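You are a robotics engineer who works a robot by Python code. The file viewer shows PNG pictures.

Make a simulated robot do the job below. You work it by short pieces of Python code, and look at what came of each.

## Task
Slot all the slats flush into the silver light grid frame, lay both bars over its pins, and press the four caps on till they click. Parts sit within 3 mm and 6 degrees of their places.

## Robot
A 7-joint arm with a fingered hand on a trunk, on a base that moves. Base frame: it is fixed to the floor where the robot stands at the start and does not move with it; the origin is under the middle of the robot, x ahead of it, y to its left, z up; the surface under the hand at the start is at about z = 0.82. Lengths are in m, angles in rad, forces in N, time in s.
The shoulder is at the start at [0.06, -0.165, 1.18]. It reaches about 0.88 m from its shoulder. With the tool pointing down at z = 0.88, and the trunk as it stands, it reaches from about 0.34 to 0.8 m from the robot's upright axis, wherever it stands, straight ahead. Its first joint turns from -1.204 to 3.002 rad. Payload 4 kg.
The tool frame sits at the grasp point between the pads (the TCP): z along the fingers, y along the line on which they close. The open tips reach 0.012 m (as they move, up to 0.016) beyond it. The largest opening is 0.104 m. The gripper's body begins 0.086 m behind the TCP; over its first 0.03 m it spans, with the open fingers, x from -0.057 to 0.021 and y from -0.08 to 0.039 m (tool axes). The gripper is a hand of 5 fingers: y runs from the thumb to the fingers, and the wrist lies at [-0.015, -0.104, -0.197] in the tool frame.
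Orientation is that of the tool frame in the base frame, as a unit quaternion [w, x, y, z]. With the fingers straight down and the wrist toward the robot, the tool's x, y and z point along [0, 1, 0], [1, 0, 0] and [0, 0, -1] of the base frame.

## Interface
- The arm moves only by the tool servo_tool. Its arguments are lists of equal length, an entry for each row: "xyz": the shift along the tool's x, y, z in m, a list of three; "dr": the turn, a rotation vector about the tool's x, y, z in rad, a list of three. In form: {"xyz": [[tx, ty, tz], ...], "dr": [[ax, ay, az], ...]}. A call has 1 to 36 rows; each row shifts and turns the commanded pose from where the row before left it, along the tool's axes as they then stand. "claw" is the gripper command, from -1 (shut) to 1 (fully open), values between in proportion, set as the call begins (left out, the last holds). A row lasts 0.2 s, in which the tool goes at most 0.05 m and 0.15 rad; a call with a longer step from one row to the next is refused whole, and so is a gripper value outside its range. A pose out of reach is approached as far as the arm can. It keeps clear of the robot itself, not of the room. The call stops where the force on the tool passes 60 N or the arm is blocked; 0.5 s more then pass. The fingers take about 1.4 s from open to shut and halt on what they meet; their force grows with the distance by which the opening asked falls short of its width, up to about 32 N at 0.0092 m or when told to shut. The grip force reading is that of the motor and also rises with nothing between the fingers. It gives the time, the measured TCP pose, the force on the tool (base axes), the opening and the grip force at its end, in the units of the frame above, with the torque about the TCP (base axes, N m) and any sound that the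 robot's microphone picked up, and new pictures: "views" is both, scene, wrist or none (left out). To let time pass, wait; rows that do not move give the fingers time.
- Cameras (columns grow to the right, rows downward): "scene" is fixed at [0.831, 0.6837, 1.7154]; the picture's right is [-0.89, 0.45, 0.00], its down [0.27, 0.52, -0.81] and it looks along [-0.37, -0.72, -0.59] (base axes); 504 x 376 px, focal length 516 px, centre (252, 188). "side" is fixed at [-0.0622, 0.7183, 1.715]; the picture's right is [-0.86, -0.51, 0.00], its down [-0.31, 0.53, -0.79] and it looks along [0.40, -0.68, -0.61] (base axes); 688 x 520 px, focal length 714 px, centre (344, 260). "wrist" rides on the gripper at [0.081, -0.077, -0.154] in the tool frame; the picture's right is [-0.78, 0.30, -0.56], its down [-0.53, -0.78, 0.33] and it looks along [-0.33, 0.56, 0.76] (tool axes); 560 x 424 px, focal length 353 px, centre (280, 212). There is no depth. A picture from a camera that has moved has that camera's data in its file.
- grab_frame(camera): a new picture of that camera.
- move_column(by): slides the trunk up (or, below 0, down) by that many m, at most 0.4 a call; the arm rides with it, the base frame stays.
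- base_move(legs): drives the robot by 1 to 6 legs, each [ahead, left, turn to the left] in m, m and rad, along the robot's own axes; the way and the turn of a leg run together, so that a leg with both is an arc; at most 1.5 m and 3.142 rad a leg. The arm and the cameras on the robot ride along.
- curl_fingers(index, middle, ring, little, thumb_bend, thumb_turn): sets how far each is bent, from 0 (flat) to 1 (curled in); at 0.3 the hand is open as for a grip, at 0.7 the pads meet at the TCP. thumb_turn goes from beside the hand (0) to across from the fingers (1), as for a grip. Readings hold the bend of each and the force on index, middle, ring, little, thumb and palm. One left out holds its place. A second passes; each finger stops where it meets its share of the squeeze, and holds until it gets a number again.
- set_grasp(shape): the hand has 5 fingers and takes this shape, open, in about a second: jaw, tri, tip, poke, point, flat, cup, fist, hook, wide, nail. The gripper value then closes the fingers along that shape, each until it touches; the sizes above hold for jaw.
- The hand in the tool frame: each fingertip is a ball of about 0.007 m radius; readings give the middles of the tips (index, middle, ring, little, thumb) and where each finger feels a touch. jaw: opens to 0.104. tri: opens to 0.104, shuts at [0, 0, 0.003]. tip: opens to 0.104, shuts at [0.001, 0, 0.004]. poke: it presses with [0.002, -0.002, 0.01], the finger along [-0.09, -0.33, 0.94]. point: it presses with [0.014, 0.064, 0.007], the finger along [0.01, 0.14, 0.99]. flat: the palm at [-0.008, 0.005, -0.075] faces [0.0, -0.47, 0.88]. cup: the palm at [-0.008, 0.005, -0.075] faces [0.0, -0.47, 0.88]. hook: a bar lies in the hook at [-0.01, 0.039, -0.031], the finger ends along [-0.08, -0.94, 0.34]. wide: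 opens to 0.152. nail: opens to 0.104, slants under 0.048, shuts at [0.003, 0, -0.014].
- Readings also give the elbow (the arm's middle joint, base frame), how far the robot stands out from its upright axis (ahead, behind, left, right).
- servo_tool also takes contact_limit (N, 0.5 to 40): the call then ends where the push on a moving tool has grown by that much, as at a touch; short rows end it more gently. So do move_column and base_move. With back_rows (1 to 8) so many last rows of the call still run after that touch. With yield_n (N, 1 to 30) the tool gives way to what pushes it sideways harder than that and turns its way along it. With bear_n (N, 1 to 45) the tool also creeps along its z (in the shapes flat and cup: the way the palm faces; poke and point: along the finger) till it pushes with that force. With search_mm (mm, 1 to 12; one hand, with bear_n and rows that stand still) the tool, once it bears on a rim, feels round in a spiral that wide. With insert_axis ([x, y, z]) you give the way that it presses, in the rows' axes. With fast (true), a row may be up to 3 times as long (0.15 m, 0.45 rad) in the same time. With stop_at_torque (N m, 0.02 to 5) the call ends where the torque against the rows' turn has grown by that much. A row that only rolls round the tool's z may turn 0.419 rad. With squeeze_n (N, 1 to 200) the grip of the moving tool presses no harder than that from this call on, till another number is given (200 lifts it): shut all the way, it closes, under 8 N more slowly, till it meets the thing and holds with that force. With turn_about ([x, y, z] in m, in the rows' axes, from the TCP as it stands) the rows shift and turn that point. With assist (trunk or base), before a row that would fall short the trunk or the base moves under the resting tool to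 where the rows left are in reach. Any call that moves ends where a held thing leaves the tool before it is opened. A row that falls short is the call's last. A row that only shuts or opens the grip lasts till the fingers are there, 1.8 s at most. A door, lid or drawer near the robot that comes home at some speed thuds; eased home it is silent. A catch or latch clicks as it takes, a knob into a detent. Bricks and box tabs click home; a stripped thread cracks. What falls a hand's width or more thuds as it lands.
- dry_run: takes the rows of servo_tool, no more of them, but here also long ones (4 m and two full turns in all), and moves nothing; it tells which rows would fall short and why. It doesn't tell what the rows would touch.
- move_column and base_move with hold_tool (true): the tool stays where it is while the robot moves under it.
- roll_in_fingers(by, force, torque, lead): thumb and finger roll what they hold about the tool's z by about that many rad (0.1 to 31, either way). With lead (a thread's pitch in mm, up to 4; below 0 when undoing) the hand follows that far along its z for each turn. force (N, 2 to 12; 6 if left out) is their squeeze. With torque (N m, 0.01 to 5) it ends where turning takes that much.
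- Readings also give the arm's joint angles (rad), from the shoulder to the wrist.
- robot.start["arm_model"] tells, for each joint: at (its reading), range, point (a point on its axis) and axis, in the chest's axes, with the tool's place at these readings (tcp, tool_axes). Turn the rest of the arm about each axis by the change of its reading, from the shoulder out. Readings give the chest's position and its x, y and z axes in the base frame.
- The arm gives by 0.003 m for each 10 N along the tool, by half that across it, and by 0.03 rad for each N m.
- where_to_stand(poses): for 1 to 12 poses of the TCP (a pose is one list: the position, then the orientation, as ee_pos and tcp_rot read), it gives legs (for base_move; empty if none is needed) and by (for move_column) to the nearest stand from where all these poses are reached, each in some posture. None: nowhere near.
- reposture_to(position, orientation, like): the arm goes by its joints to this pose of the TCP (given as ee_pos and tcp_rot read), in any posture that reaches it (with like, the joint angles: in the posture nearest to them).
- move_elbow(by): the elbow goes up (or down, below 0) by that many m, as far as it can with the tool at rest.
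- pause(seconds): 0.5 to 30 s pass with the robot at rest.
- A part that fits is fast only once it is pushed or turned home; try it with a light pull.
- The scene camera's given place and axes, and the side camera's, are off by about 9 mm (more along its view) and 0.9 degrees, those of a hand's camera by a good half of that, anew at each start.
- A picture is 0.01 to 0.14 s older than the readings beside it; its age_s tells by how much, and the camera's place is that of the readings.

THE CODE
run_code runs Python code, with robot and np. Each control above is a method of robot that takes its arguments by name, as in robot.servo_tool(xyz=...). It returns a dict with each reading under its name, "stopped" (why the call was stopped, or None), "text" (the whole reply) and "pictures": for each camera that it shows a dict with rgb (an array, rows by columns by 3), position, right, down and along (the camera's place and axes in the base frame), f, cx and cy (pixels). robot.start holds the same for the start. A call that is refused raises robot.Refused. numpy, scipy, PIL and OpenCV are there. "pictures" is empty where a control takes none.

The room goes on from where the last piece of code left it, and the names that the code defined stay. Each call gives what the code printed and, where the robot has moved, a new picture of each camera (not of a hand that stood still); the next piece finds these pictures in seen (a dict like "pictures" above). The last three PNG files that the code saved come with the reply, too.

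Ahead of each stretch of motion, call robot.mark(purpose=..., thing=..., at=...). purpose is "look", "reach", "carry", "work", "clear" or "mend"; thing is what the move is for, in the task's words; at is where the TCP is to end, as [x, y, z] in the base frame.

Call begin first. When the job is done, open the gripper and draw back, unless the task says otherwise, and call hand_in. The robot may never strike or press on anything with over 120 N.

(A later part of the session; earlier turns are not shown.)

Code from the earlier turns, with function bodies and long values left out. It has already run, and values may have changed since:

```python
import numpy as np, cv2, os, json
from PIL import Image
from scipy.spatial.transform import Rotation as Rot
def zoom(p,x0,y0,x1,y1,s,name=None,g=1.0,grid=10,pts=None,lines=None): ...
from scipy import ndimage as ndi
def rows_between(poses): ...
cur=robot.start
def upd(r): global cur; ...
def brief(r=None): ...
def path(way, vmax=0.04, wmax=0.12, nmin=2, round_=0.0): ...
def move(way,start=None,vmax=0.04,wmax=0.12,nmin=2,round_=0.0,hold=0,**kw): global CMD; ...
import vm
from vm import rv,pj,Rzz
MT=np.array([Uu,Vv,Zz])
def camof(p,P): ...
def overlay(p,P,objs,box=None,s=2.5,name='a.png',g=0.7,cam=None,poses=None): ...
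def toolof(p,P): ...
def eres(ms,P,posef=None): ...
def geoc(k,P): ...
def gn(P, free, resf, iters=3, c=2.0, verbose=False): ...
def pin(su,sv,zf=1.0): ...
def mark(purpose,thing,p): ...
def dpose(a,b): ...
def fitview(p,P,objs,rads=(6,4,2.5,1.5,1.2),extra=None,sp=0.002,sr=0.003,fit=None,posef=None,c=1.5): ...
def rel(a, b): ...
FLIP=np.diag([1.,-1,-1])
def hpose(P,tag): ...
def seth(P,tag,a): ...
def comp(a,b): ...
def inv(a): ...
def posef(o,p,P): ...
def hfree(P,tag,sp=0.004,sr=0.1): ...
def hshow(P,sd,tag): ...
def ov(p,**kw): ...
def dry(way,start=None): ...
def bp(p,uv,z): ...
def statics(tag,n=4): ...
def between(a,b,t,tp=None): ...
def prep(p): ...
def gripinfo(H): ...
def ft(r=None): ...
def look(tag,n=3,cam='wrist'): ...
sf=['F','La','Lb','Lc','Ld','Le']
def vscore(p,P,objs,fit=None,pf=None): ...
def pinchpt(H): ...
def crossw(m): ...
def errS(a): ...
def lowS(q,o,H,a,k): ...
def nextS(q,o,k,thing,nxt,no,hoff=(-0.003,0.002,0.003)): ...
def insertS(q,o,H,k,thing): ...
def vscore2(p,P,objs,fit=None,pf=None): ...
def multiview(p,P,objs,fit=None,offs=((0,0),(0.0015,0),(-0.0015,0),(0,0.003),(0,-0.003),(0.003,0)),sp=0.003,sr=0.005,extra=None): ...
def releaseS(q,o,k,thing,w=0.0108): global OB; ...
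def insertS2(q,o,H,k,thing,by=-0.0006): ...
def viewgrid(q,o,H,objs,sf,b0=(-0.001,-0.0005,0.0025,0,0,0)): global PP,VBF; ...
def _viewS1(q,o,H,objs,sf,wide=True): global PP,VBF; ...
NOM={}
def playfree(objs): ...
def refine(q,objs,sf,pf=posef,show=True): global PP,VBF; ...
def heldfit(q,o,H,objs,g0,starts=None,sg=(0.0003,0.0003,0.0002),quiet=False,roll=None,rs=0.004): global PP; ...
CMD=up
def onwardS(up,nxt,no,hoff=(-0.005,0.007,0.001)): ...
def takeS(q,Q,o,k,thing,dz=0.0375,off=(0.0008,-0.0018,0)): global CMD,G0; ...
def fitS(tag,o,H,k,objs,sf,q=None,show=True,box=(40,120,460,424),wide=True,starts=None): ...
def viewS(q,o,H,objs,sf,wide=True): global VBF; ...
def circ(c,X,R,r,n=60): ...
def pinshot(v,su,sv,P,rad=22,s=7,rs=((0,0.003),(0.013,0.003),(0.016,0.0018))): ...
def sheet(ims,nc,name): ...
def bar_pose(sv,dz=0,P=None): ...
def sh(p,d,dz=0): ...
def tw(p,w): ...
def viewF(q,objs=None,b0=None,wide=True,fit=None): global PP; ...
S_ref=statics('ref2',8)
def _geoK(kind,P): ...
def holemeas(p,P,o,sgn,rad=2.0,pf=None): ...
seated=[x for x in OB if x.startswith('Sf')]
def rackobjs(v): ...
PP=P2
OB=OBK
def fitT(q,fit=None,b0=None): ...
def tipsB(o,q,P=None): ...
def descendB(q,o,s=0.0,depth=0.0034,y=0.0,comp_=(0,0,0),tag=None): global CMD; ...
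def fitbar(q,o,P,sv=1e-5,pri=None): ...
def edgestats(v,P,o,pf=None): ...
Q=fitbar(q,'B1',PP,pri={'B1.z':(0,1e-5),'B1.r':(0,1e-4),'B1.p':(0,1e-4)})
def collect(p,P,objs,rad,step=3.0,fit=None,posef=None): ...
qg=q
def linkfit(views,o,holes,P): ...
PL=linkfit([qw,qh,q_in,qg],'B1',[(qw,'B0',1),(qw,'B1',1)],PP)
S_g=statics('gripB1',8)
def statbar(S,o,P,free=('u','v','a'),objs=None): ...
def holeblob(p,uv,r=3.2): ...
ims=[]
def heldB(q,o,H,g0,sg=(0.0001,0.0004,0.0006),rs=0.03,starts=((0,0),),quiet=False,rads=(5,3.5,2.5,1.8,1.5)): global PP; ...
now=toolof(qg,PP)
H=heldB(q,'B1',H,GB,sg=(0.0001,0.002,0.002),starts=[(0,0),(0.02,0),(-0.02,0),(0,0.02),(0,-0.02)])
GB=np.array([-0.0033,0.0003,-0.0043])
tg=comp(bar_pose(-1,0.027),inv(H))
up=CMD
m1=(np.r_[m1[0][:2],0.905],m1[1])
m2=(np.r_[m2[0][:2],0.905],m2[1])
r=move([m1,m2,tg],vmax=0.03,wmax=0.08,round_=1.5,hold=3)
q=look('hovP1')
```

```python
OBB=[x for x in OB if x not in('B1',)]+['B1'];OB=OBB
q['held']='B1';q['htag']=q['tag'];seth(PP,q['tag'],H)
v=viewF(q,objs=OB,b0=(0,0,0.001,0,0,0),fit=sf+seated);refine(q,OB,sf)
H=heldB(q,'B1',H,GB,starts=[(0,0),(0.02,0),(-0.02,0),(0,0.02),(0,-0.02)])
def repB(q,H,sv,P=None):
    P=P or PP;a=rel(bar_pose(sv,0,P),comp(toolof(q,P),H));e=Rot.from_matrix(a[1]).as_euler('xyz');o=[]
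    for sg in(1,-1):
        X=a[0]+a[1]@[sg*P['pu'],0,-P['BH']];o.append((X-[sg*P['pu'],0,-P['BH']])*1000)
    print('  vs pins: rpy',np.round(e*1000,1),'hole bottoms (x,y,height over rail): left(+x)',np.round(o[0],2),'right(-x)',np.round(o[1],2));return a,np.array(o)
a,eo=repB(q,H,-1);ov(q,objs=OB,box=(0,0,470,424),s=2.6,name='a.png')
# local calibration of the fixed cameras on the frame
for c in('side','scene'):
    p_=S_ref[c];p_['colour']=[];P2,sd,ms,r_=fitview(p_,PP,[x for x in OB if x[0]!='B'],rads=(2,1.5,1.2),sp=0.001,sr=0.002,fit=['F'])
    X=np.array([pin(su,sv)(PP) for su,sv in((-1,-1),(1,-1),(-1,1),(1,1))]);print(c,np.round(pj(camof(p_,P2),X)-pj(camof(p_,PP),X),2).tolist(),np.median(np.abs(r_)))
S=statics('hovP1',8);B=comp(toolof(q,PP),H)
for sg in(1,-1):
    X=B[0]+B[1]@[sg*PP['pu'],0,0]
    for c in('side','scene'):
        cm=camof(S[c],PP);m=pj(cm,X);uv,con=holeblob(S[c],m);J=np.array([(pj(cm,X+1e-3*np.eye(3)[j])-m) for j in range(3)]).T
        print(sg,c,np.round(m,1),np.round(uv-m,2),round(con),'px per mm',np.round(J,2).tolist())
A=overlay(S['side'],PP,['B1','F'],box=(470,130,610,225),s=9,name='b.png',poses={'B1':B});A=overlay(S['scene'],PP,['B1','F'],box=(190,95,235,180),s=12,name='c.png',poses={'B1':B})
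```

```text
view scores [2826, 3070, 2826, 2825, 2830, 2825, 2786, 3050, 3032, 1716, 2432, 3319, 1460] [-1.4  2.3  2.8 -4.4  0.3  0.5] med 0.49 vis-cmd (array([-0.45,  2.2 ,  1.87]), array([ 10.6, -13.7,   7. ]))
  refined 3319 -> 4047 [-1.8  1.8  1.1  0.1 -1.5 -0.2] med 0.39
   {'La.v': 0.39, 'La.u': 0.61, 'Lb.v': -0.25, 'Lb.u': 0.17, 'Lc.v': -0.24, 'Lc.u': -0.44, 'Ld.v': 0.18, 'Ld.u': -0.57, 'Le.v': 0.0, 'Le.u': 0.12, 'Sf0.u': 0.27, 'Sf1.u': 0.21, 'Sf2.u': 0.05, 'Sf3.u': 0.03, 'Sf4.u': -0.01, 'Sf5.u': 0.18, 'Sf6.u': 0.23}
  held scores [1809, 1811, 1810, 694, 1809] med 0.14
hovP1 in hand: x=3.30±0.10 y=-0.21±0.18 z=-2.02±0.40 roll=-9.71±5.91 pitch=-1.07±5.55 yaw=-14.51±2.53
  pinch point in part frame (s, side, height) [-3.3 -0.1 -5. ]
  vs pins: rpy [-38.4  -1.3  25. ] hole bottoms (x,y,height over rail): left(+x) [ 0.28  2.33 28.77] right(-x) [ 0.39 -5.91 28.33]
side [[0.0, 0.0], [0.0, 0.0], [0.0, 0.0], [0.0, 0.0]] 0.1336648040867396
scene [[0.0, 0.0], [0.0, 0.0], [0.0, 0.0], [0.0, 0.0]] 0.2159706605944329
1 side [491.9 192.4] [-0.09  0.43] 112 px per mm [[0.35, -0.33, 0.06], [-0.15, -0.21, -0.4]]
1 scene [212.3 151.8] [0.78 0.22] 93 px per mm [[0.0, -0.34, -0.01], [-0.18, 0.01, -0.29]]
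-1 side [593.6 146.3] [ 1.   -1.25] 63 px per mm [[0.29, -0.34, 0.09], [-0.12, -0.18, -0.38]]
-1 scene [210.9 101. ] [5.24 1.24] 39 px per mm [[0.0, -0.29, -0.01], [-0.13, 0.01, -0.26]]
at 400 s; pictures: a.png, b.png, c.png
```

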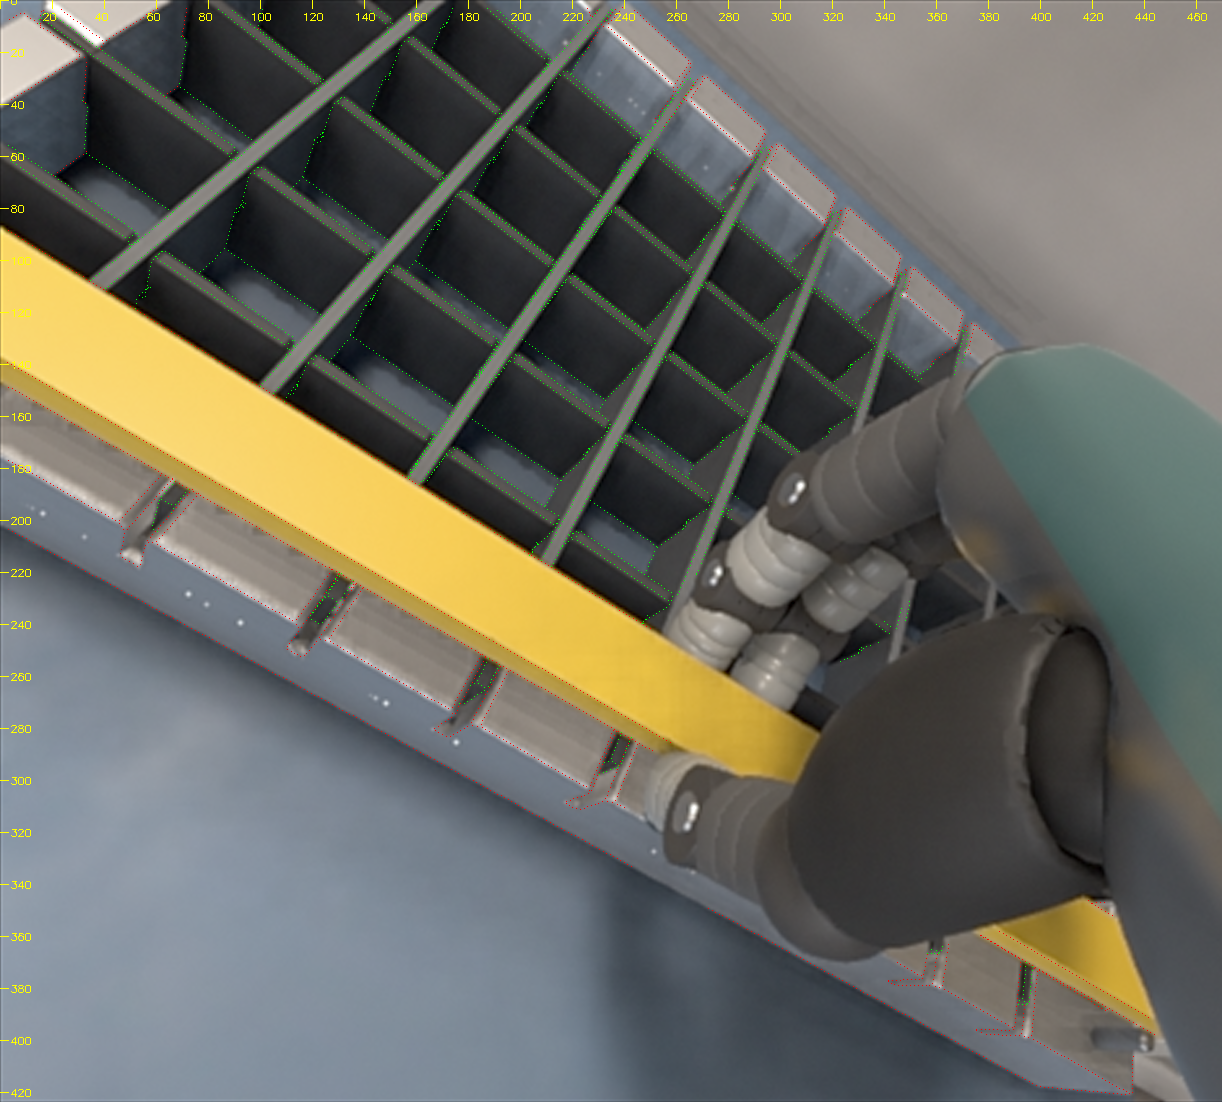

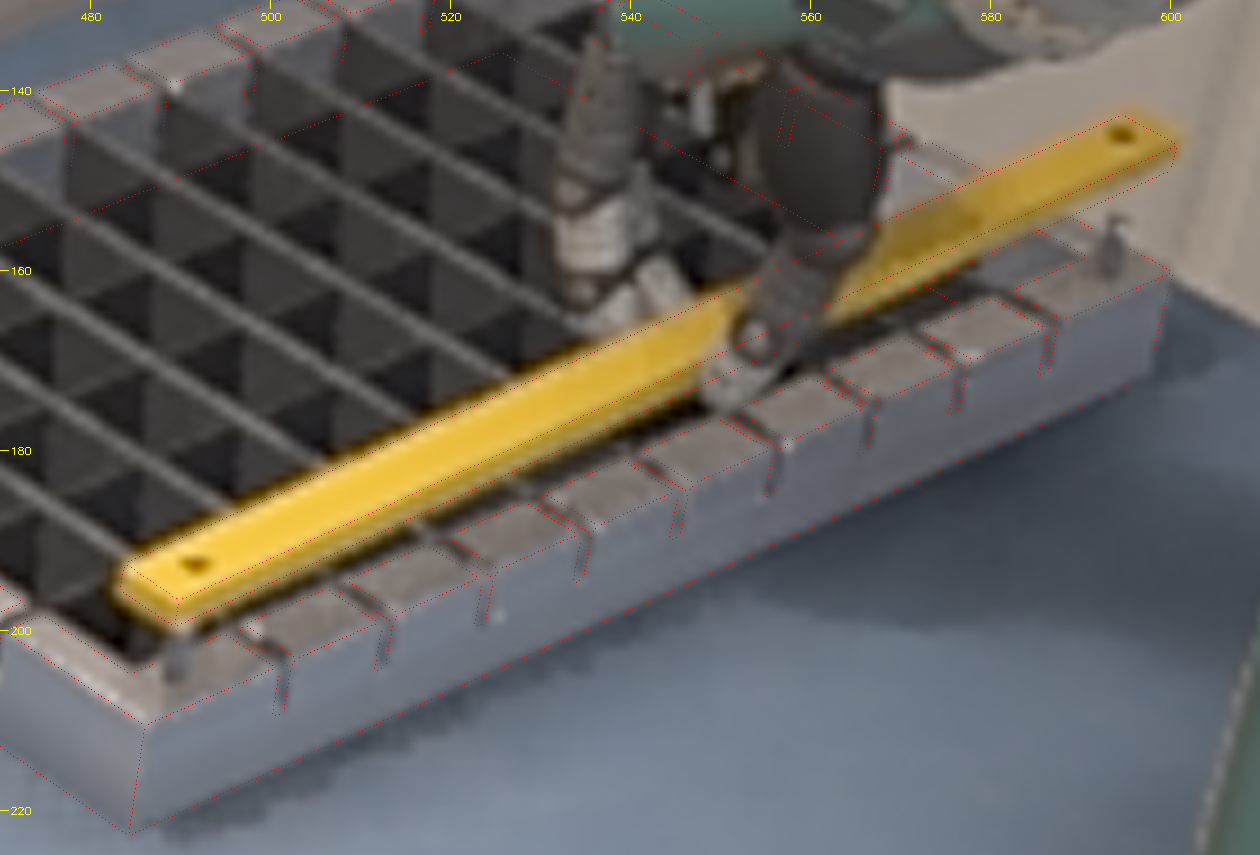

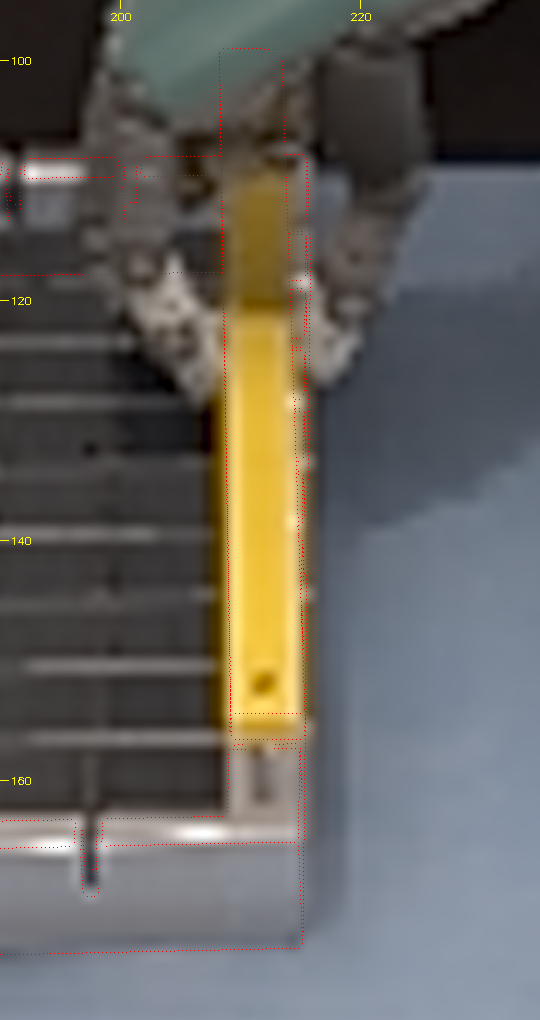

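```python
def ridges(p,P,rad=1.6):
    Lm=ndi.spline_filter(p['rgb'].astype(float).mean(2),3);c=camof(p,P);F=vm.opose('F',P);Xs=[];Ms=[];Ns=[]
    for k in range(-4,5):
        for y in np.arange(-0.096,0.0961,0.003):
            if abs((y+0.017)%0.034-0.017)<0.006: continue
            X=F[0]+F[1]@[k*P['pitch'],y,0];uv=pj(c,X);tg=pj(c,X+F[1]@[0,1e-4,0])-uv;tg/=np.linalg.norm(tg);n=np.array([-tg[1],tg[0]])
            o=np.arange(-rad-1,rad+1.01,0.1);pr=sum(ndi.map_coordinates(Lm,((uv+o[:,None]*n+w*tg)-0.5)[:,::-1].T,order=3,prefilter=False) for w in(-0.5,0.5))/2
            j=np.argmax(np.where(np.abs(o)<=rad,pr,0))
            if abs(o[j])>=rad-0.05 or pr[j]-max(pr[0],pr[-1])<12 or pr[j]>170: continue
            Xs.append(X);Ms.append(uv+o[j]*n);Ns.append(n)
    return np.array(Xs),np.array(Ms),np.array(Ns)
import scipy.ndimage as ndi
for c in('side','scene'):
    p_=S_ref[c];X,M,N=ridges(p_,PP);cm=camof(p_,PP);J=((pj(cm,X+[1e-3,0,0])-pj(cm,X))*N).sum(1);d=((M-pj(cm,X))*N).sum(1)/J
    Fx=(X-vm.opose('F',PP)[0])@vm.opose('F',PP)[1]
    print(c,'apparent du (mm) per slat',[np.round(np.median(d[np.abs(Fx[:,0]-k*0.034)<0.005]),2) for k in range(-4,5) if (np.abs(Fx[:,0]-k*0.034)<0.005).any()],'near',np.round(np.median(d[Fx[:,1]<0]),2),'far',np.round(np.median(d[Fx[:,1]>0]),2))
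    ms=collect(p_,PP,[x for x in OB if x[0]!='B'],1.5,fit=['F'],step=1.5);m=ms[0];r_=eres(ms,PP)*0.6;Xl=m['la']*(1-m['T'][:,None])+m['lb']*m['T'][:,None]
    for nm,k in (('near out',Xl[:,1]<-0.119),('near in',np.abs(Xl[:,1]+0.102)<0.001),('far in',np.abs(Xl[:,1]-0.102)<0.001),('far out',Xl[:,1]>0.119),('left out',Xl[:,0]<-0.181),('left in',np.abs(Xl[:,0]+0.1697)<0.001),('right in',np.abs(Xl[:,0]-0.1697)<0.001),('right out',Xl[:,0]>0.181)):
        if k.sum()>3: print('   ',nm,int(k.sum()),'meas-model along n',np.round(-np.median(r_[k]),2),'n',np.round(m['n'][k].mean(0),2))
```

```text
side apparent du (mm) per slat [np.float64(0.99), np.float64(0.71), np.float64(0.71), np.float64(0.72), np.float64(0.75), np.float64(0.77), np.float64(0.78), np.float64(0.4), np.float64(0.83)] near 0.78 far 0.69
    near out 50 meas-model along n 0.14 n [0.4  0.91]
    near in 40 meas-model along n 0.22 n [-0.4  -0.87]
    far in 41 meas-model along n 0.3 n [0.36 0.93]
    far out 43 meas-model along n -0.05 n [-0.35 -0.94]
    left out 37 meas-model along n 0.01 n [-0.56  0.83]
    left in 29 meas-model along n 0.39 n [ 0.56 -0.83]
    right in 25 meas-model along n -0.02 n [-0.44  0.88]
    right out 7 meas-model along n 0.13 n [ 0.47 -0.88]
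scene apparent du (mm) per slat [np.float64(2.24), np.float64(2.31), np.float64(2.1), np.float64(1.86), np.float64(2.88), np.float64(2.65), np.float64(2.74), np.float64(2.81), np.float64(6.56)] near 2.83 far 2.11
    near out 13 meas-model along n 0.28 n [1.   0.01]
    near in 12 meas-model along n -0.12 n [-0.92 -0.11]
    far in 11 meas-model along n 0.61 n [0.98 0.22]
    far out 12 meas-model along n -0.13 n [-0.97 -0.23]
    left out 34 meas-model along n 0.14 n [0.02 1.  ]
    left in 28 meas-model along n 0.24 n [-0.02 -0.94]
    right in 18 meas-model along n 0.02 n [0.02 1.  ]
    right out 16 meas-model along n -0.03 n [-0.02 -1.  ]
at 400 s; pictures: none, as the robot has not moved
```

```python
from scipy.optimize import least_squares
OFFS={'side':np.array([0.3,0.0]),'scene':np.array([0.25,-0.1])}
def holeblob(p,uv,search=2):
    im=p['rgb'].astype(float);Y=(im[...,0]+im[...,1])/2;side=p['cam']=='side'
    lap=ndi.gaussian_laplace(Y,0.8);x0,y0=int(uv[0]),int(uv[1]);w=lap[y0-search:y0+search+1,x0-search:x0+search+1].copy()
    yl=ndi.gaussian_filter((im[...,0]+im[...,1])/2-im[...,2],1.2)[y0-search:y0+search+1,x0-search:x0+search+1];w[yl<0.75*yl.max()]=-1e3
    j,i=np.unravel_index(w.argmax(),w.shape);cx,cy=x0-search+i,y0-search+j
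    yy,xx=np.mgrid[cy-2:cy+3,cx-3:cx+4];k=np.hypot((xx-cx)/(2.6 if side else 1.6),(yy-cy)/1.6)<=1;xx,yy=xx[k],yy[k];z=Y[yy,xx]
    sx,sy=(1.05,0.62) if side else (0.7,0.6)
    f=lambda a:a[2]-a[3]*np.exp(-0.5*(((xx+0.5-a[0])/sx)**2+((yy+0.5-a[1])/sy)**2))-z
    a=least_squares(f,[cx+0.5,cy+0.5,z.max(),z.max()-z.min()],loss='soft_l1',f_scale=8).x
    return a[:2],a[3]
def jointB(q,o,H,S,g0,sx=0.0005,use=(('side',1),('side',-1),('scene',1)),show=True):
    global PP
    tag=q['tag'];q['held']=o;q['htag']=tag;P2=dict(PP);seth(P2,tag,H);fr=hfree(P2,tag,0.003,0.08);e0=Rot.from_matrix(H[1]@FLIP.T).as_euler('xyz')[0]
    Xh=lambda P,sg:(lambda B:B[0]+B[1]@[sg*P['pu'],0,0])(comp(toolof(q,P),hpose(P,tag)))
    bl=[]
    for c,sg in use:
        uv,con=holeblob(S[c],pj(camof(S[c],P2),Xh(P2,sg))+OFFS[c])
        if con>35: bl.append((c,sg,uv-OFFS[c],con))
    for rad in (2.5,2,1.5,1.5):
        ms=collect(q,P2,OB,rad,fit=[o],step=2,posef=posef)
        def rf(P):
            a=eres(ms,P,posef)*0.22;h=hpose(P,tag);b=[(pj(camof(S[c],P),Xh(P,sg))-uv)/((0.15,0.15) if c=='side' else (0.2,0.35)) for c,sg,uv,_ in bl]
            return np.r_[a,np.concatenate(b) if b else [],(pinchpt(h)-g0)/(sx,0.0004,0.0007),(Rot.from_matrix(h[1]@FLIP.T).as_euler('xyz')[0]-0.012)/0.02],len(a)
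        P2,sd,r=gn(P2,fr,rf,1,c=0.6)
    PP=P2;H=hpose(PP,tag);hshow(PP,sd,tag);gripinfo(H)
    print('  blobs',[(c,sg,np.round(uv-pj(camof(S[c],PP),Xh(PP,sg)),2).tolist(),round(con)) for c,sg,uv,con in bl])
    if show:
        ims=[]
        for c,sg in(('side',1),('side',-1),('scene',1),('scene',-1)):
            cm=camof(S[c],PP);m=pj(cm,Xh(PP,sg))+OFFS[c];x0,y0=int(m[0])-10,int(m[1])-6;A=zoom(S[c],x0,y0,x0+20,y0+20,16,None,0.9,grid=1000)
            for cc,s2,uv,_ in bl:
                if (cc,s2)==(c,sg): i=((uv+OFFS[c]-[x0,y0])*16).astype(int);A[i[1]-1:i[1]+2,i[0]-1:i[0]+2]=(0,255,255)
            for u in circ(cm,Xh(PP,sg),np.eye(3),0.0036,24):
                i=((u+OFFS[c]-[x0,y0])*16).astype(int);A[np.clip(i[1],0,319),np.clip(i[0],0,319)]=(255,0,0)
            ims.append(A)
        sheet(ims,4,'b.png')
    return H
for nm,S_ in(('ref',S_ref),):
    for o in('B0','B1'):
        for sg in(1,-1):
            po=vm.opose(o,PP);X=po[0]+po[1]@[sg*PP['pu'],0,0]
            print(nm,o,sg,[(c,np.round(holeblob(S_[c],pj(camof(S_[c],PP),X))[0]-pj(camof(S_[c],PP),X),2)) for c in('side','scene')])
H=jointB(q,'B1',H,S,GB);a,eo=repB(q,H,-1)
H_=jointB(q,'B1',H,S,GB,sx=0.005,show=False);_=repB(q,H_,-1)
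```

```text
ref B0 1 [('side', array([0.56, 0.26])), ('scene', array([ 0.39, -0.31]))]
ref B0 -1 [('side', array([0.52, 0.25])), ('scene', array([0.46, 0.03]))]
ref B1 1 [('side', array([0.46, 0.22])), ('scene', array([ 0.38, -0.25]))]
ref B1 -1 [('side', array([0.79, 0.18])), ('scene', array([ 0.67, -0.12]))]
hovP1 in hand: x=3.06±0.34 y=-0.40±0.15 z=-2.64±0.30 roll=-8.74±10.44 pitch=-17.07±1.63 yaw=-7.86±1.00
  pinch point in part frame (s, side, height) [-3.  -0.3 -5.7]
  blobs [('side', 1, [0.01, -0.1], 143), ('side', -1, [-0.1, -0.24], 94), ('scene', 1, [-0.23, -0.23], 155)]
  vs pins: rpy [-37.4  14.5  17.9] hole bottoms (x,y,height over rail): left(+x) [-0.08  1.38 26.78] right(-x) [ 1.000e-02 -4.530e+00  3.155e+01]
hovP1 in hand: x=2.79±0.45 y=-0.33±0.18 z=-2.49±0.34 roll=-8.93±10.47 pitch=-17.14±1.64 yaw=-7.84±1.00
  pinch point in part frame (s, side, height) [-2.7 -0.3 -5.5]
  blobs [('side', 1, [-0.04, -0.1], 143), ('side', -1, [-0.14, -0.25], 94), ('scene', 1, [-0.21, -0.22], 155)]
  vs pins: rpy [-37.6  14.5  17.9] hole bottoms (x,y,height over rail): left(+x) [-0.35  1.29 26.62] right(-x) [-0.26 -4.61 31.41]
at 400 s; pictures: b.png
```

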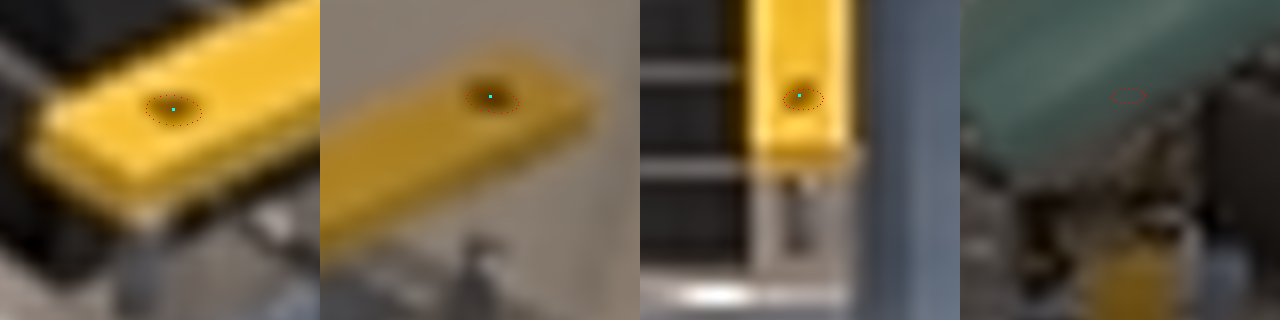

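```python
def measB(tag,o,H,sv,b0,use=(('side',1),('side',-1),('scene',1)),show=True):
    global GB
    q=look(tag);q['held']=o;q['htag']=tag;seth(PP,tag,H);S=statics(tag,8)
    viewF(q,objs=OB,b0=b0,wide=False,fit=sf+seated);refine(q,OB,sf,show=False)
    H=heldB(q,o,H,GB,starts=[(0,0),(0,0.015),(0,-0.015)],quiet=True);H=jointB(q,o,H,S,GB,use=use,show=show);a,eo=repB(q,H,sv)
    if show: ov(q,objs=OB,box=(0,0,470,424),s=2.4,name='a.png')
    q['S']=S;return q,H,a,eo
def vb(q): return [PP[f"{q['tag']}.{j}"] for j in range(6)]
def goB(q,o,H,sv,dz,tag,bias=(0,0,0),w=(0,0,0),first=True,vmax=0.003,hold=2,keep_roll=0.012,use=(('side',1),('side',-1),('scene',1)),**kw):
    global CMD
    now=toolof(q,PP);bp_=bar_pose(sv,dz);cur_=comp(now,H);e=Rot.from_matrix(bp_[1].T@cur_[1]).as_euler('xyz')
    R=rv(np.array(w,float))@rv([e[0] if abs(e[0])<keep_roll else 0,0,0])
    b=np.array([0,0,-PP['BH']]);part=comp(bp_,(np.array(bias,float)+b-R@b,R));tg=comp(part,inv(H))
    if first:
        w1=(np.r_[tg[0][:2],now[0][2]],tg[1]);ps=[now,w1]+(path([w1,tg],vmax,0.12)[1:] if abs(tg[0][2]-now[0][2])>0.0003 else [])
    else: ps=path([now,tg],vmax,0.03)
    xyz,dr=rows_between(ps);xyz+=[[0.,0.,0.]]*hold;dr+=[[0.,0.,0.]]*hold
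    upd(robot.servo_tool(xyz=xyz,dr=dr,**kw));CMD=tg;brief();ft();print('  F uvz',np.round(MT@np.array(cur['force']),1))
    q2,H,a,eo=measB(tag,o,H,sv,vb(q),use=use);print('  asked',dpose(tg,now),'got',dpose(toolof(q2,PP),now));return q2,H,a,eo
GB=np.array([-0.0031,-0.0001,-0.0052]);H=jointB(q,'B1',H,S,GB,show=False)
q,H,a,eo=goB(q,'B1',H,-1,0.0205,'lowP1',bias=(0,-0.0004,0),w=(-0.008,0,0),first=False)
```

```text
hovP1 in hand: x=3.17±0.34 y=-0.52±0.15 z=-2.87±0.30 roll=-7.09±10.40 pitch=-17.15±1.63 yaw=-7.78±1.00
  pinch point in part frame (s, side, height) [-3.1 -0.4 -5.9]
  blobs [('side', 1, [0.0, -0.06], 143), ('side', -1, [-0.14, -0.19], 94), ('scene', 1, [-0.27, -0.19], 155)]
t 401.2 uvz [0.5123 0.5189 0.8791] yaw -0.73 F [0.5, -0.4, -0.9] Tq [-0.02, 0.01, 0.02] w 0.015 gf 12.8 stop None {}
401.2 12.8 [5.7, 5.0] 10.6 [[8.1, 13.5, 4.0], [-9.2, 14.6, 3.2], [-0.2, -14.7, 2.7]] [[8.0, 8.8, 3.7], [-9.3, 8.7, 2.8], [-0.3, -8.7, 3.4]]
  F uvz [ 0.2  0.6 -0.9]
  view scores [3213, 3530, 3213, 1601, 3213, 1875, 3213] [ 0.8  1.4  1.7 -0.1 -0.9  0.7] med 0.20 vis-cmd (array([ 4.13, -0.68, -0.72]), array([-5.1, -1.3,  2.2]))
  refined 3530 -> 4297 [ 0.9  1.4  2.4 -0.9  1.2  1.4] med 0.16
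lowP1 in hand: x=5.14±0.33 y=-0.08±0.15 z=-1.81±0.30 roll=-11.05±10.59 pitch=-19.27±1.63 yaw=-6.67±1.01
  pinch point in part frame (s, side, height) [-5.1  0.  -4.9]
  blobs [('side', 1, [-0.36, -0.05], 99), ('side', -1, [-0.28, -0.13], 75), ('scene', 1, [0.12, 0.01], 110)]
  vs pins: rpy [-6.   1.4  1.9] hole bottoms (x,y,height over rail): left(+x) [-1.86  0.25 19.01] right(-x) [-1.86 -0.37 19.47]
  asked (array([ 0.16, -0.96, -8.94]), array([-27.7,  14.5, -18.1])) got (array([ 3.99, -1.77, -9.18]), array([-33.7,  15.2, -15.2]))
at 401 s; pictures: scene, wrist, side, b.png, a.png
```

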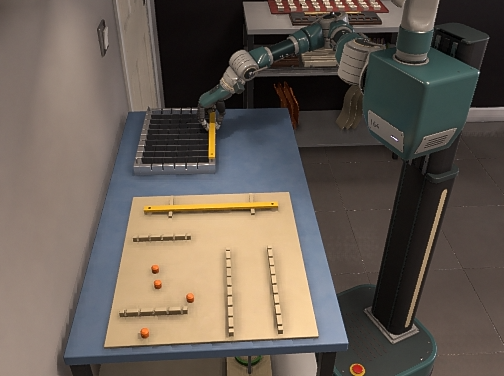

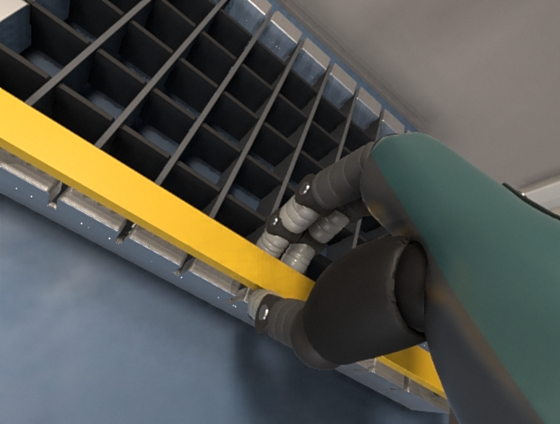

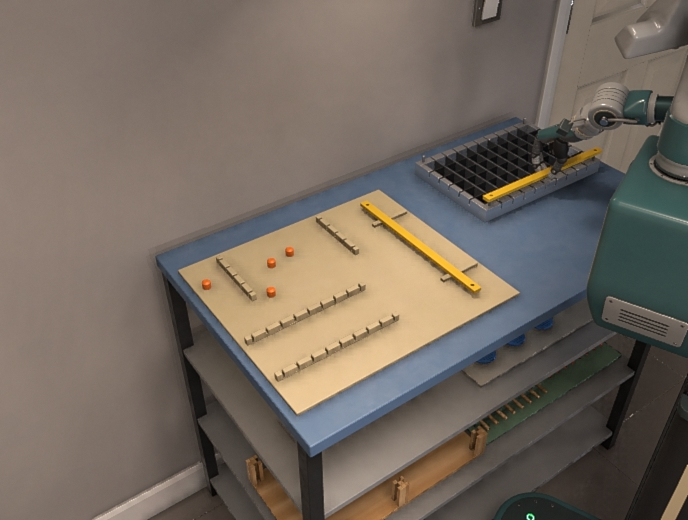

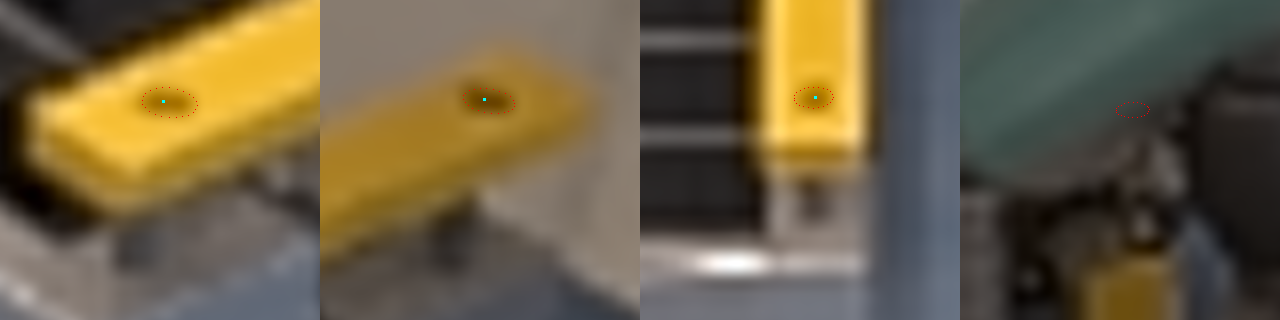

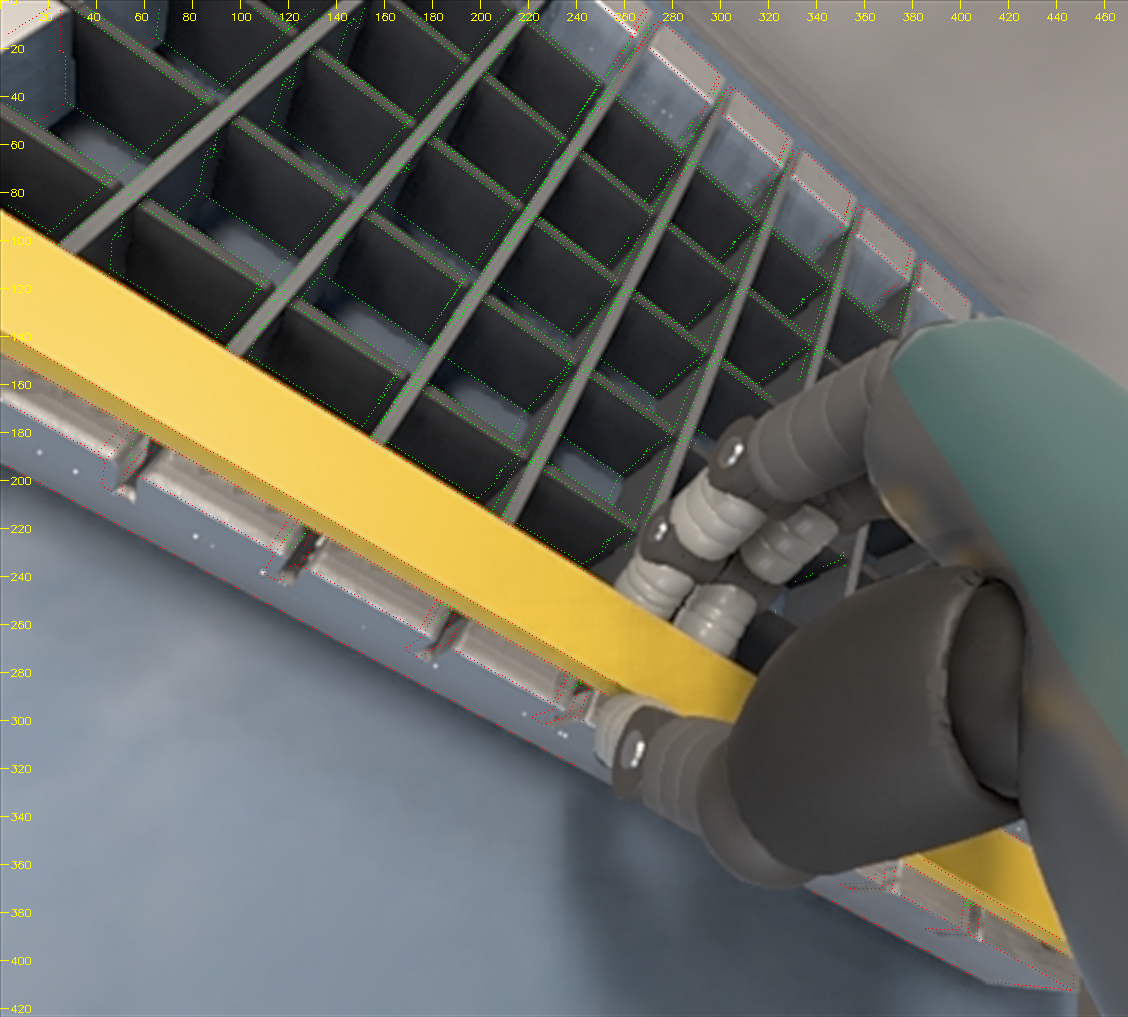

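```python
if not globals().get('_collect3'): _collect3=collect
def collect(p,P,objs,rad,step=3.0,fit=None,posef=None):
    fit=list(fit or objs)
    if not p.get('tops'): return _collect3(p,P,objs,rad,step,fit,posef)
    sl=[o for o in fit if o[0] in 'LS'];rest=[o for o in fit if o not in sl];out=_collect3(p,P,objs,rad,step,rest,posef) if rest else []
    if sl:
        prep(p);c=camof(p,P);G={k:geoc(k,P) for k in set(o[0] for o in objs)};pf=posef or (lambda o,p,P:vm.opose(o,P))
        ps={o:pf(o,p,P) for o in objs};occ=[(ps[o],G[o[0]]['box']) for o in objs]
        if 'nL' not in p: p['nL']=-p['ch']['L']
        for o in sl:
            s=vm.samples(o[0],G[o[0]],ps[o],c,occ,p['mask'],step=step,alledges=True)
            if s is None: continue
            top=(np.abs(s['la'][:,2])<1e-5)&(np.abs(s['lb'][:,2])<1e-5)&(np.abs(s['la'][:,0]-s['lb'][:,0])>0.01);x=s['la'][:,0]*(1-s['T'])+s['lb'][:,0]*s['T']
            top&=np.abs(x)<(0.100 if o[0]=='S' else 0.168)
            if top.sum()<2: continue
            s={k:v[top] for k,v in s.items()};ow=np.sign(s['la'][:,1])[:,None]*ps[o][1][:,1]
            s['n']=s['n']*np.sign(((pj(c,s['X']+1e-4*ow)-s['uv'])*s['n']).sum(1))[:,None]
            d,ok,st=vm.measure(p['nL'],s,rad,3.0)
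            if ok.sum()<2: continue
            q={k:v[ok] for k,v in s.items()};q['m']=q['uv']+q['n']*(d[ok,None]-0.15);q['o']=o;q['p']=p;q['st']=np.minimum(st[ok],20);out.append(q)
    return out
def measB(tag,o,H,sv,b0,use=(('side',1),('side',-1),('scene',1)),show=True,q=None):
    if q is None: q=look(tag);q['S']=statics(tag,8)
    S=q['S'];q['held']=o;q['htag']=tag;seth(PP,tag,H);q['tops']=True
    viewF(q,objs=OB,b0=b0,wide=False,fit=sf+seated);refine(q,OB,sf,show=False)
    H=heldB(q,o,H,GB,starts=[(0,0),(0,0.015),(0,-0.015)],quiet=True);H=jointB(q,o,H,S,GB,use=use,show=show);a,eo=repB(q,H,sv)
    if show: ov(q,objs=OB,box=(0,0,470,424),s=2.4,name='a.png')
    return q,H,a,eo
for k,v_ in NOM.items(): PP[k]=v_
q,H,a,eo=measB('lowP1','B1',H,-1,(-0.0015,0.0015,0.0015,0,0,0),q=q);print(dpose(toolof(q,PP),CMD))
```

```text
view scores [4628, 4629, 4628, 4628, 4628, 4628, 4628] [-1.8  1.6  2.1 -1.3  0.8  1.3] med 0.30 vis-cmd (array([ 1.17, -0.7 , -0.47]), array([-6.4,  0.4,  2.8]))
  refined 4629 -> 4841 [-1.8  1.3  1.5  1.3 -0.1  1.2] med 0.29
lowP1 in hand: x=3.66±0.33 y=-0.54±0.15 z=-2.86±0.30 roll=-8.55±10.42 pitch=-17.96±1.63 yaw=-7.33±1.00
  pinch point in part frame (s, side, height) [-3.6 -0.5 -5.9]
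  blobs [('side', 1, [-0.15, -0.12], 99), ('side', -1, [-0.1, -0.16], 75), ('scene', 1, [0.0, -0.06], 110)]
  vs pins: rpy [-5.7  1.3  2.2] hole bottoms (x,y,height over rail): left(+x) [-0.83  0.64 19.41] right(-x) [-0.83 -0.1  19.85]
(array([ 1.31, -0.64, -0.88]), array([-3.8, -0.5,  2.7]))
at 401 s; pictures: b.png, a.png
```

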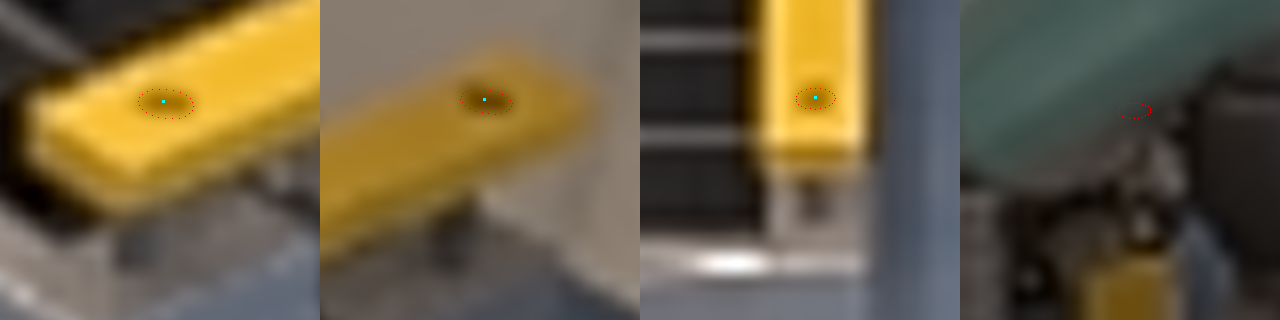

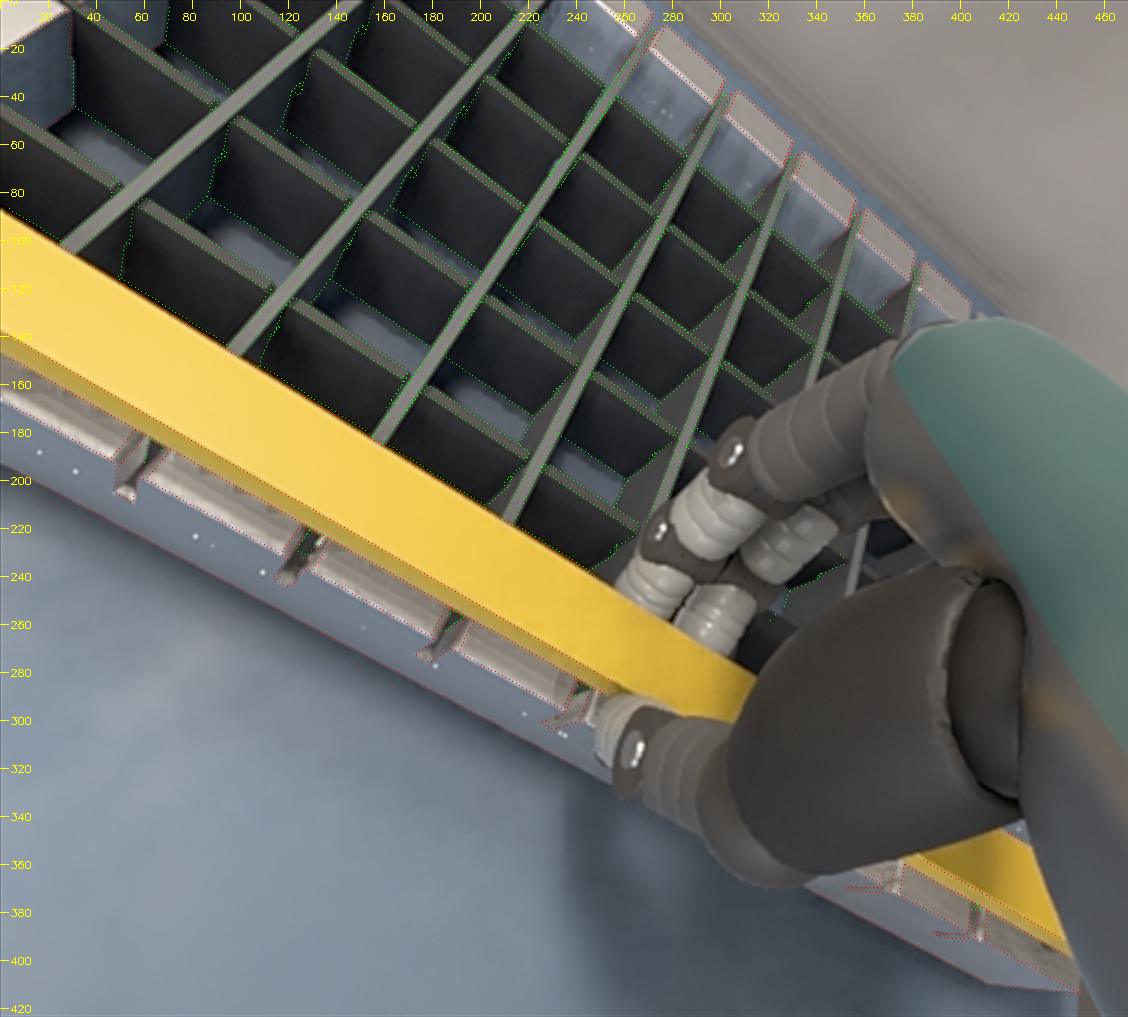

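```python
mark('work','first bar',comp(bar_pose(-1),inv(H))[0])
q,H,a,eo=goB(q,'B1',H,-1,0.0125,'onP1',bias=(0.0,0.0001,0),first=True,vmax=0.003,hold=1,contact_limit=4)
```

```text
t 402.8 uvz [0.5112 0.5205 0.8734] yaw -0.89 F [1.1, -0.8, -0.1] Tq [-0.01, 0.0, -0.03] w 0.015 gf 12.8 stop None {}
402.8 12.8 [5.7, 5.0] 10.8 [[8.1, 13.5, 4.0], [-9.2, 14.6, 3.2], [-0.2, -14.7, 2.7]] [[7.4, 8.6, 3.7], [-9.1, 9.5, 2.9], [0.2, -9.7, 2.2]]
  F uvz [ 0.3  1.3 -0.1]
  view scores [4688, 4688, 4688, 4688, 1247, 4688, 1226] [-1.5  2.3  2.2  1.4 -1.1  1.1] med 0.30 vis-cmd (array([-1.03,  0.17,  1.71]), array([-1.1,  3.4, -2. ]))
  refined 4688 -> 4655 [-1.6  2.3  2.2  1.4 -1.4  0.9] med 0.30
onP1 in hand: x=3.27±0.33 y=-0.56±0.15 z=-2.72±0.29 roll=-2.82±10.37 pitch=-20.31±1.64 yaw=-9.49±1.00
  pinch point in part frame (s, side, height) [-3.2 -0.5 -5.8]
  blobs [('side', 1, [-0.14, -0.08], 116), ('side', -1, [0.04, -0.05], 71), ('scene', 1, [0.04, -0.33], 122)]
  vs pins: rpy [ 1.1 -0.8 -0.1] hole bottoms (x,y,height over rail): left(+x) [ 7.20e-01 -1.00e-02  1.42e+01] right(-x) [ 0.72  0.   13.95]
  asked (array([-0.81,  0.17, -7.14]), array([ 0. ,  1.3, -2.2])) got (array([-1.92,  0.35, -5.43]), array([-1.1,  4.5, -4.5]))
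at 403 s; pictures: scene, wrist, side, b.png, a.png
```

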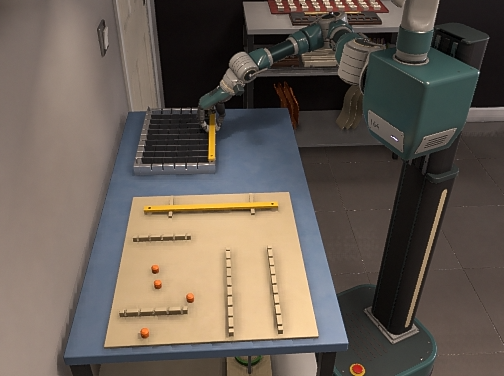

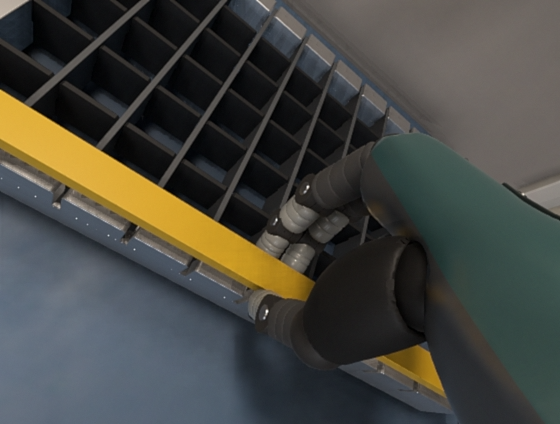

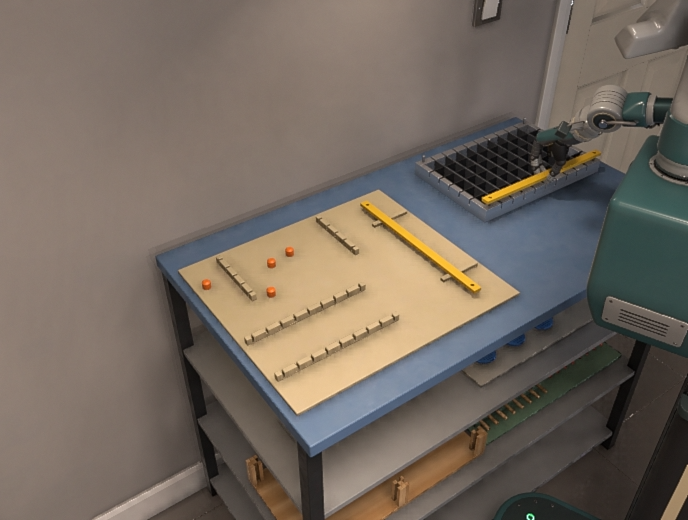

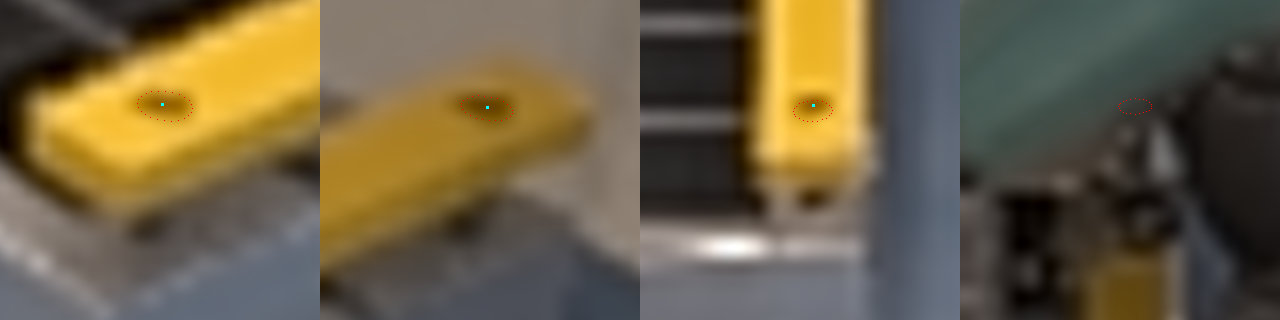

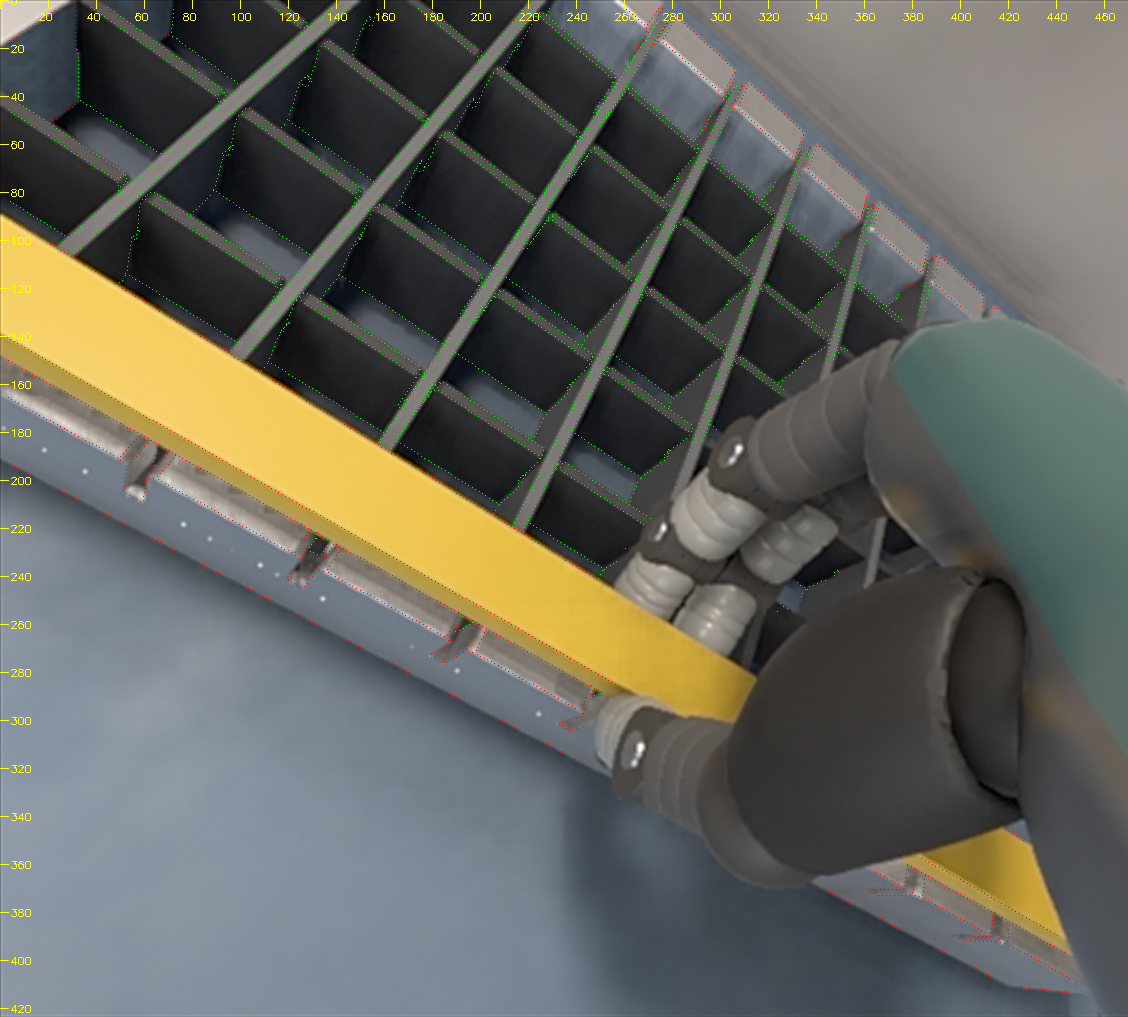

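```python
def downB(q,o,H,sv,d,tag,n=3,hold=1,w=(0,0,0),use=(('side',1),('side',-1),('scene',1)),**kw):
    global CMD
    now=toolof(q,PP);sp=bar_pose(sv);g=comp(now,H)[0];R=rv(sp[1]@np.array(w,float))
    tg=(g+sp[1]@np.array(d,float)+R@(now[0]-g),R@now[1])
    ps=[between(now,tg,i/n,i/n) for i in range(n+1)];xyz,dr=rows_between(ps);xyz+=[[0.,0.,0.]]*hold;dr+=[[0.,0.,0.]]*hold
    upd(robot.servo_tool(xyz=xyz,dr=dr,**kw));CMD=tg;brief();ft();print('  F uvz',np.round(MT@np.array(cur['force']),1))
    q2,H,a,eo=measB(tag,o,H,sv,vb(q),use=use);print('  asked',dpose(tg,now),'got',dpose(toolof(q2,PP),now));return q2,H,a,eo
q,H,a,eo=downB(q,'B1',H,-1,(-0.0004,0,-0.0095),'downP1',n=3,contact_limit=4,use=())
```

```text
t 403.8 uvz [0.5116 0.5196 0.8628] yaw -0.99 F [-0.8, 0.8, 0.6] Tq [0.0, 0.01, 0.04] w 0.0149 gf 13.4 stop None {}
403.8 13.4 [5.7, 4.8] 10.9 [[8.1, 13.5, 4.0], [-9.2, 14.6, 3.2], [-0.2, -14.7, 2.7]] [[8.7, 8.5, 4.4], [-8.4, 8.9, 3.3], [-0.4, -8.8, 2.7]]
  F uvz [-0.4 -1.1  0.6]
  view scores [4230, 4230, 4230, 913, 4230, 4230, 4230] [-1.1  0.1  1.9 -1.4  0.3 -0.2] med 0.33 vis-cmd (array([-0.22, -0.08,  0.1 ]), array([-0.9,  0.9, -0.7]))
  refined 4230 -> 4242 [-1.   0.1  2.  -1.5  0.7 -0. ] med 0.33
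downP1 in hand: x=3.17±0.50 y=-0.31±0.23 z=-2.09±0.51 roll=-3.96±11.08 pitch=-14.96±10.57 yaw=-10.68±4.86
  pinch point in part frame (s, side, height) [-3.1 -0.3 -5.1]
  blobs []
  vs pins: rpy [ 1.  -7.3  0.5] hole bottoms (x,y,height over rail): left(+x) [ 0.49 -0.09  5.32] right(-x) [ 0.5  -0.26  2.91]
  asked (array([ 0.42,  0.01, -9.5 ]), array([0., 0., 0.])) got (array([ 0.2 , -0.08, -9.32]), array([-1.1,  1.2, -0.6]))
at 404 s; pictures: scene, wrist, side, b.png, a.png
```

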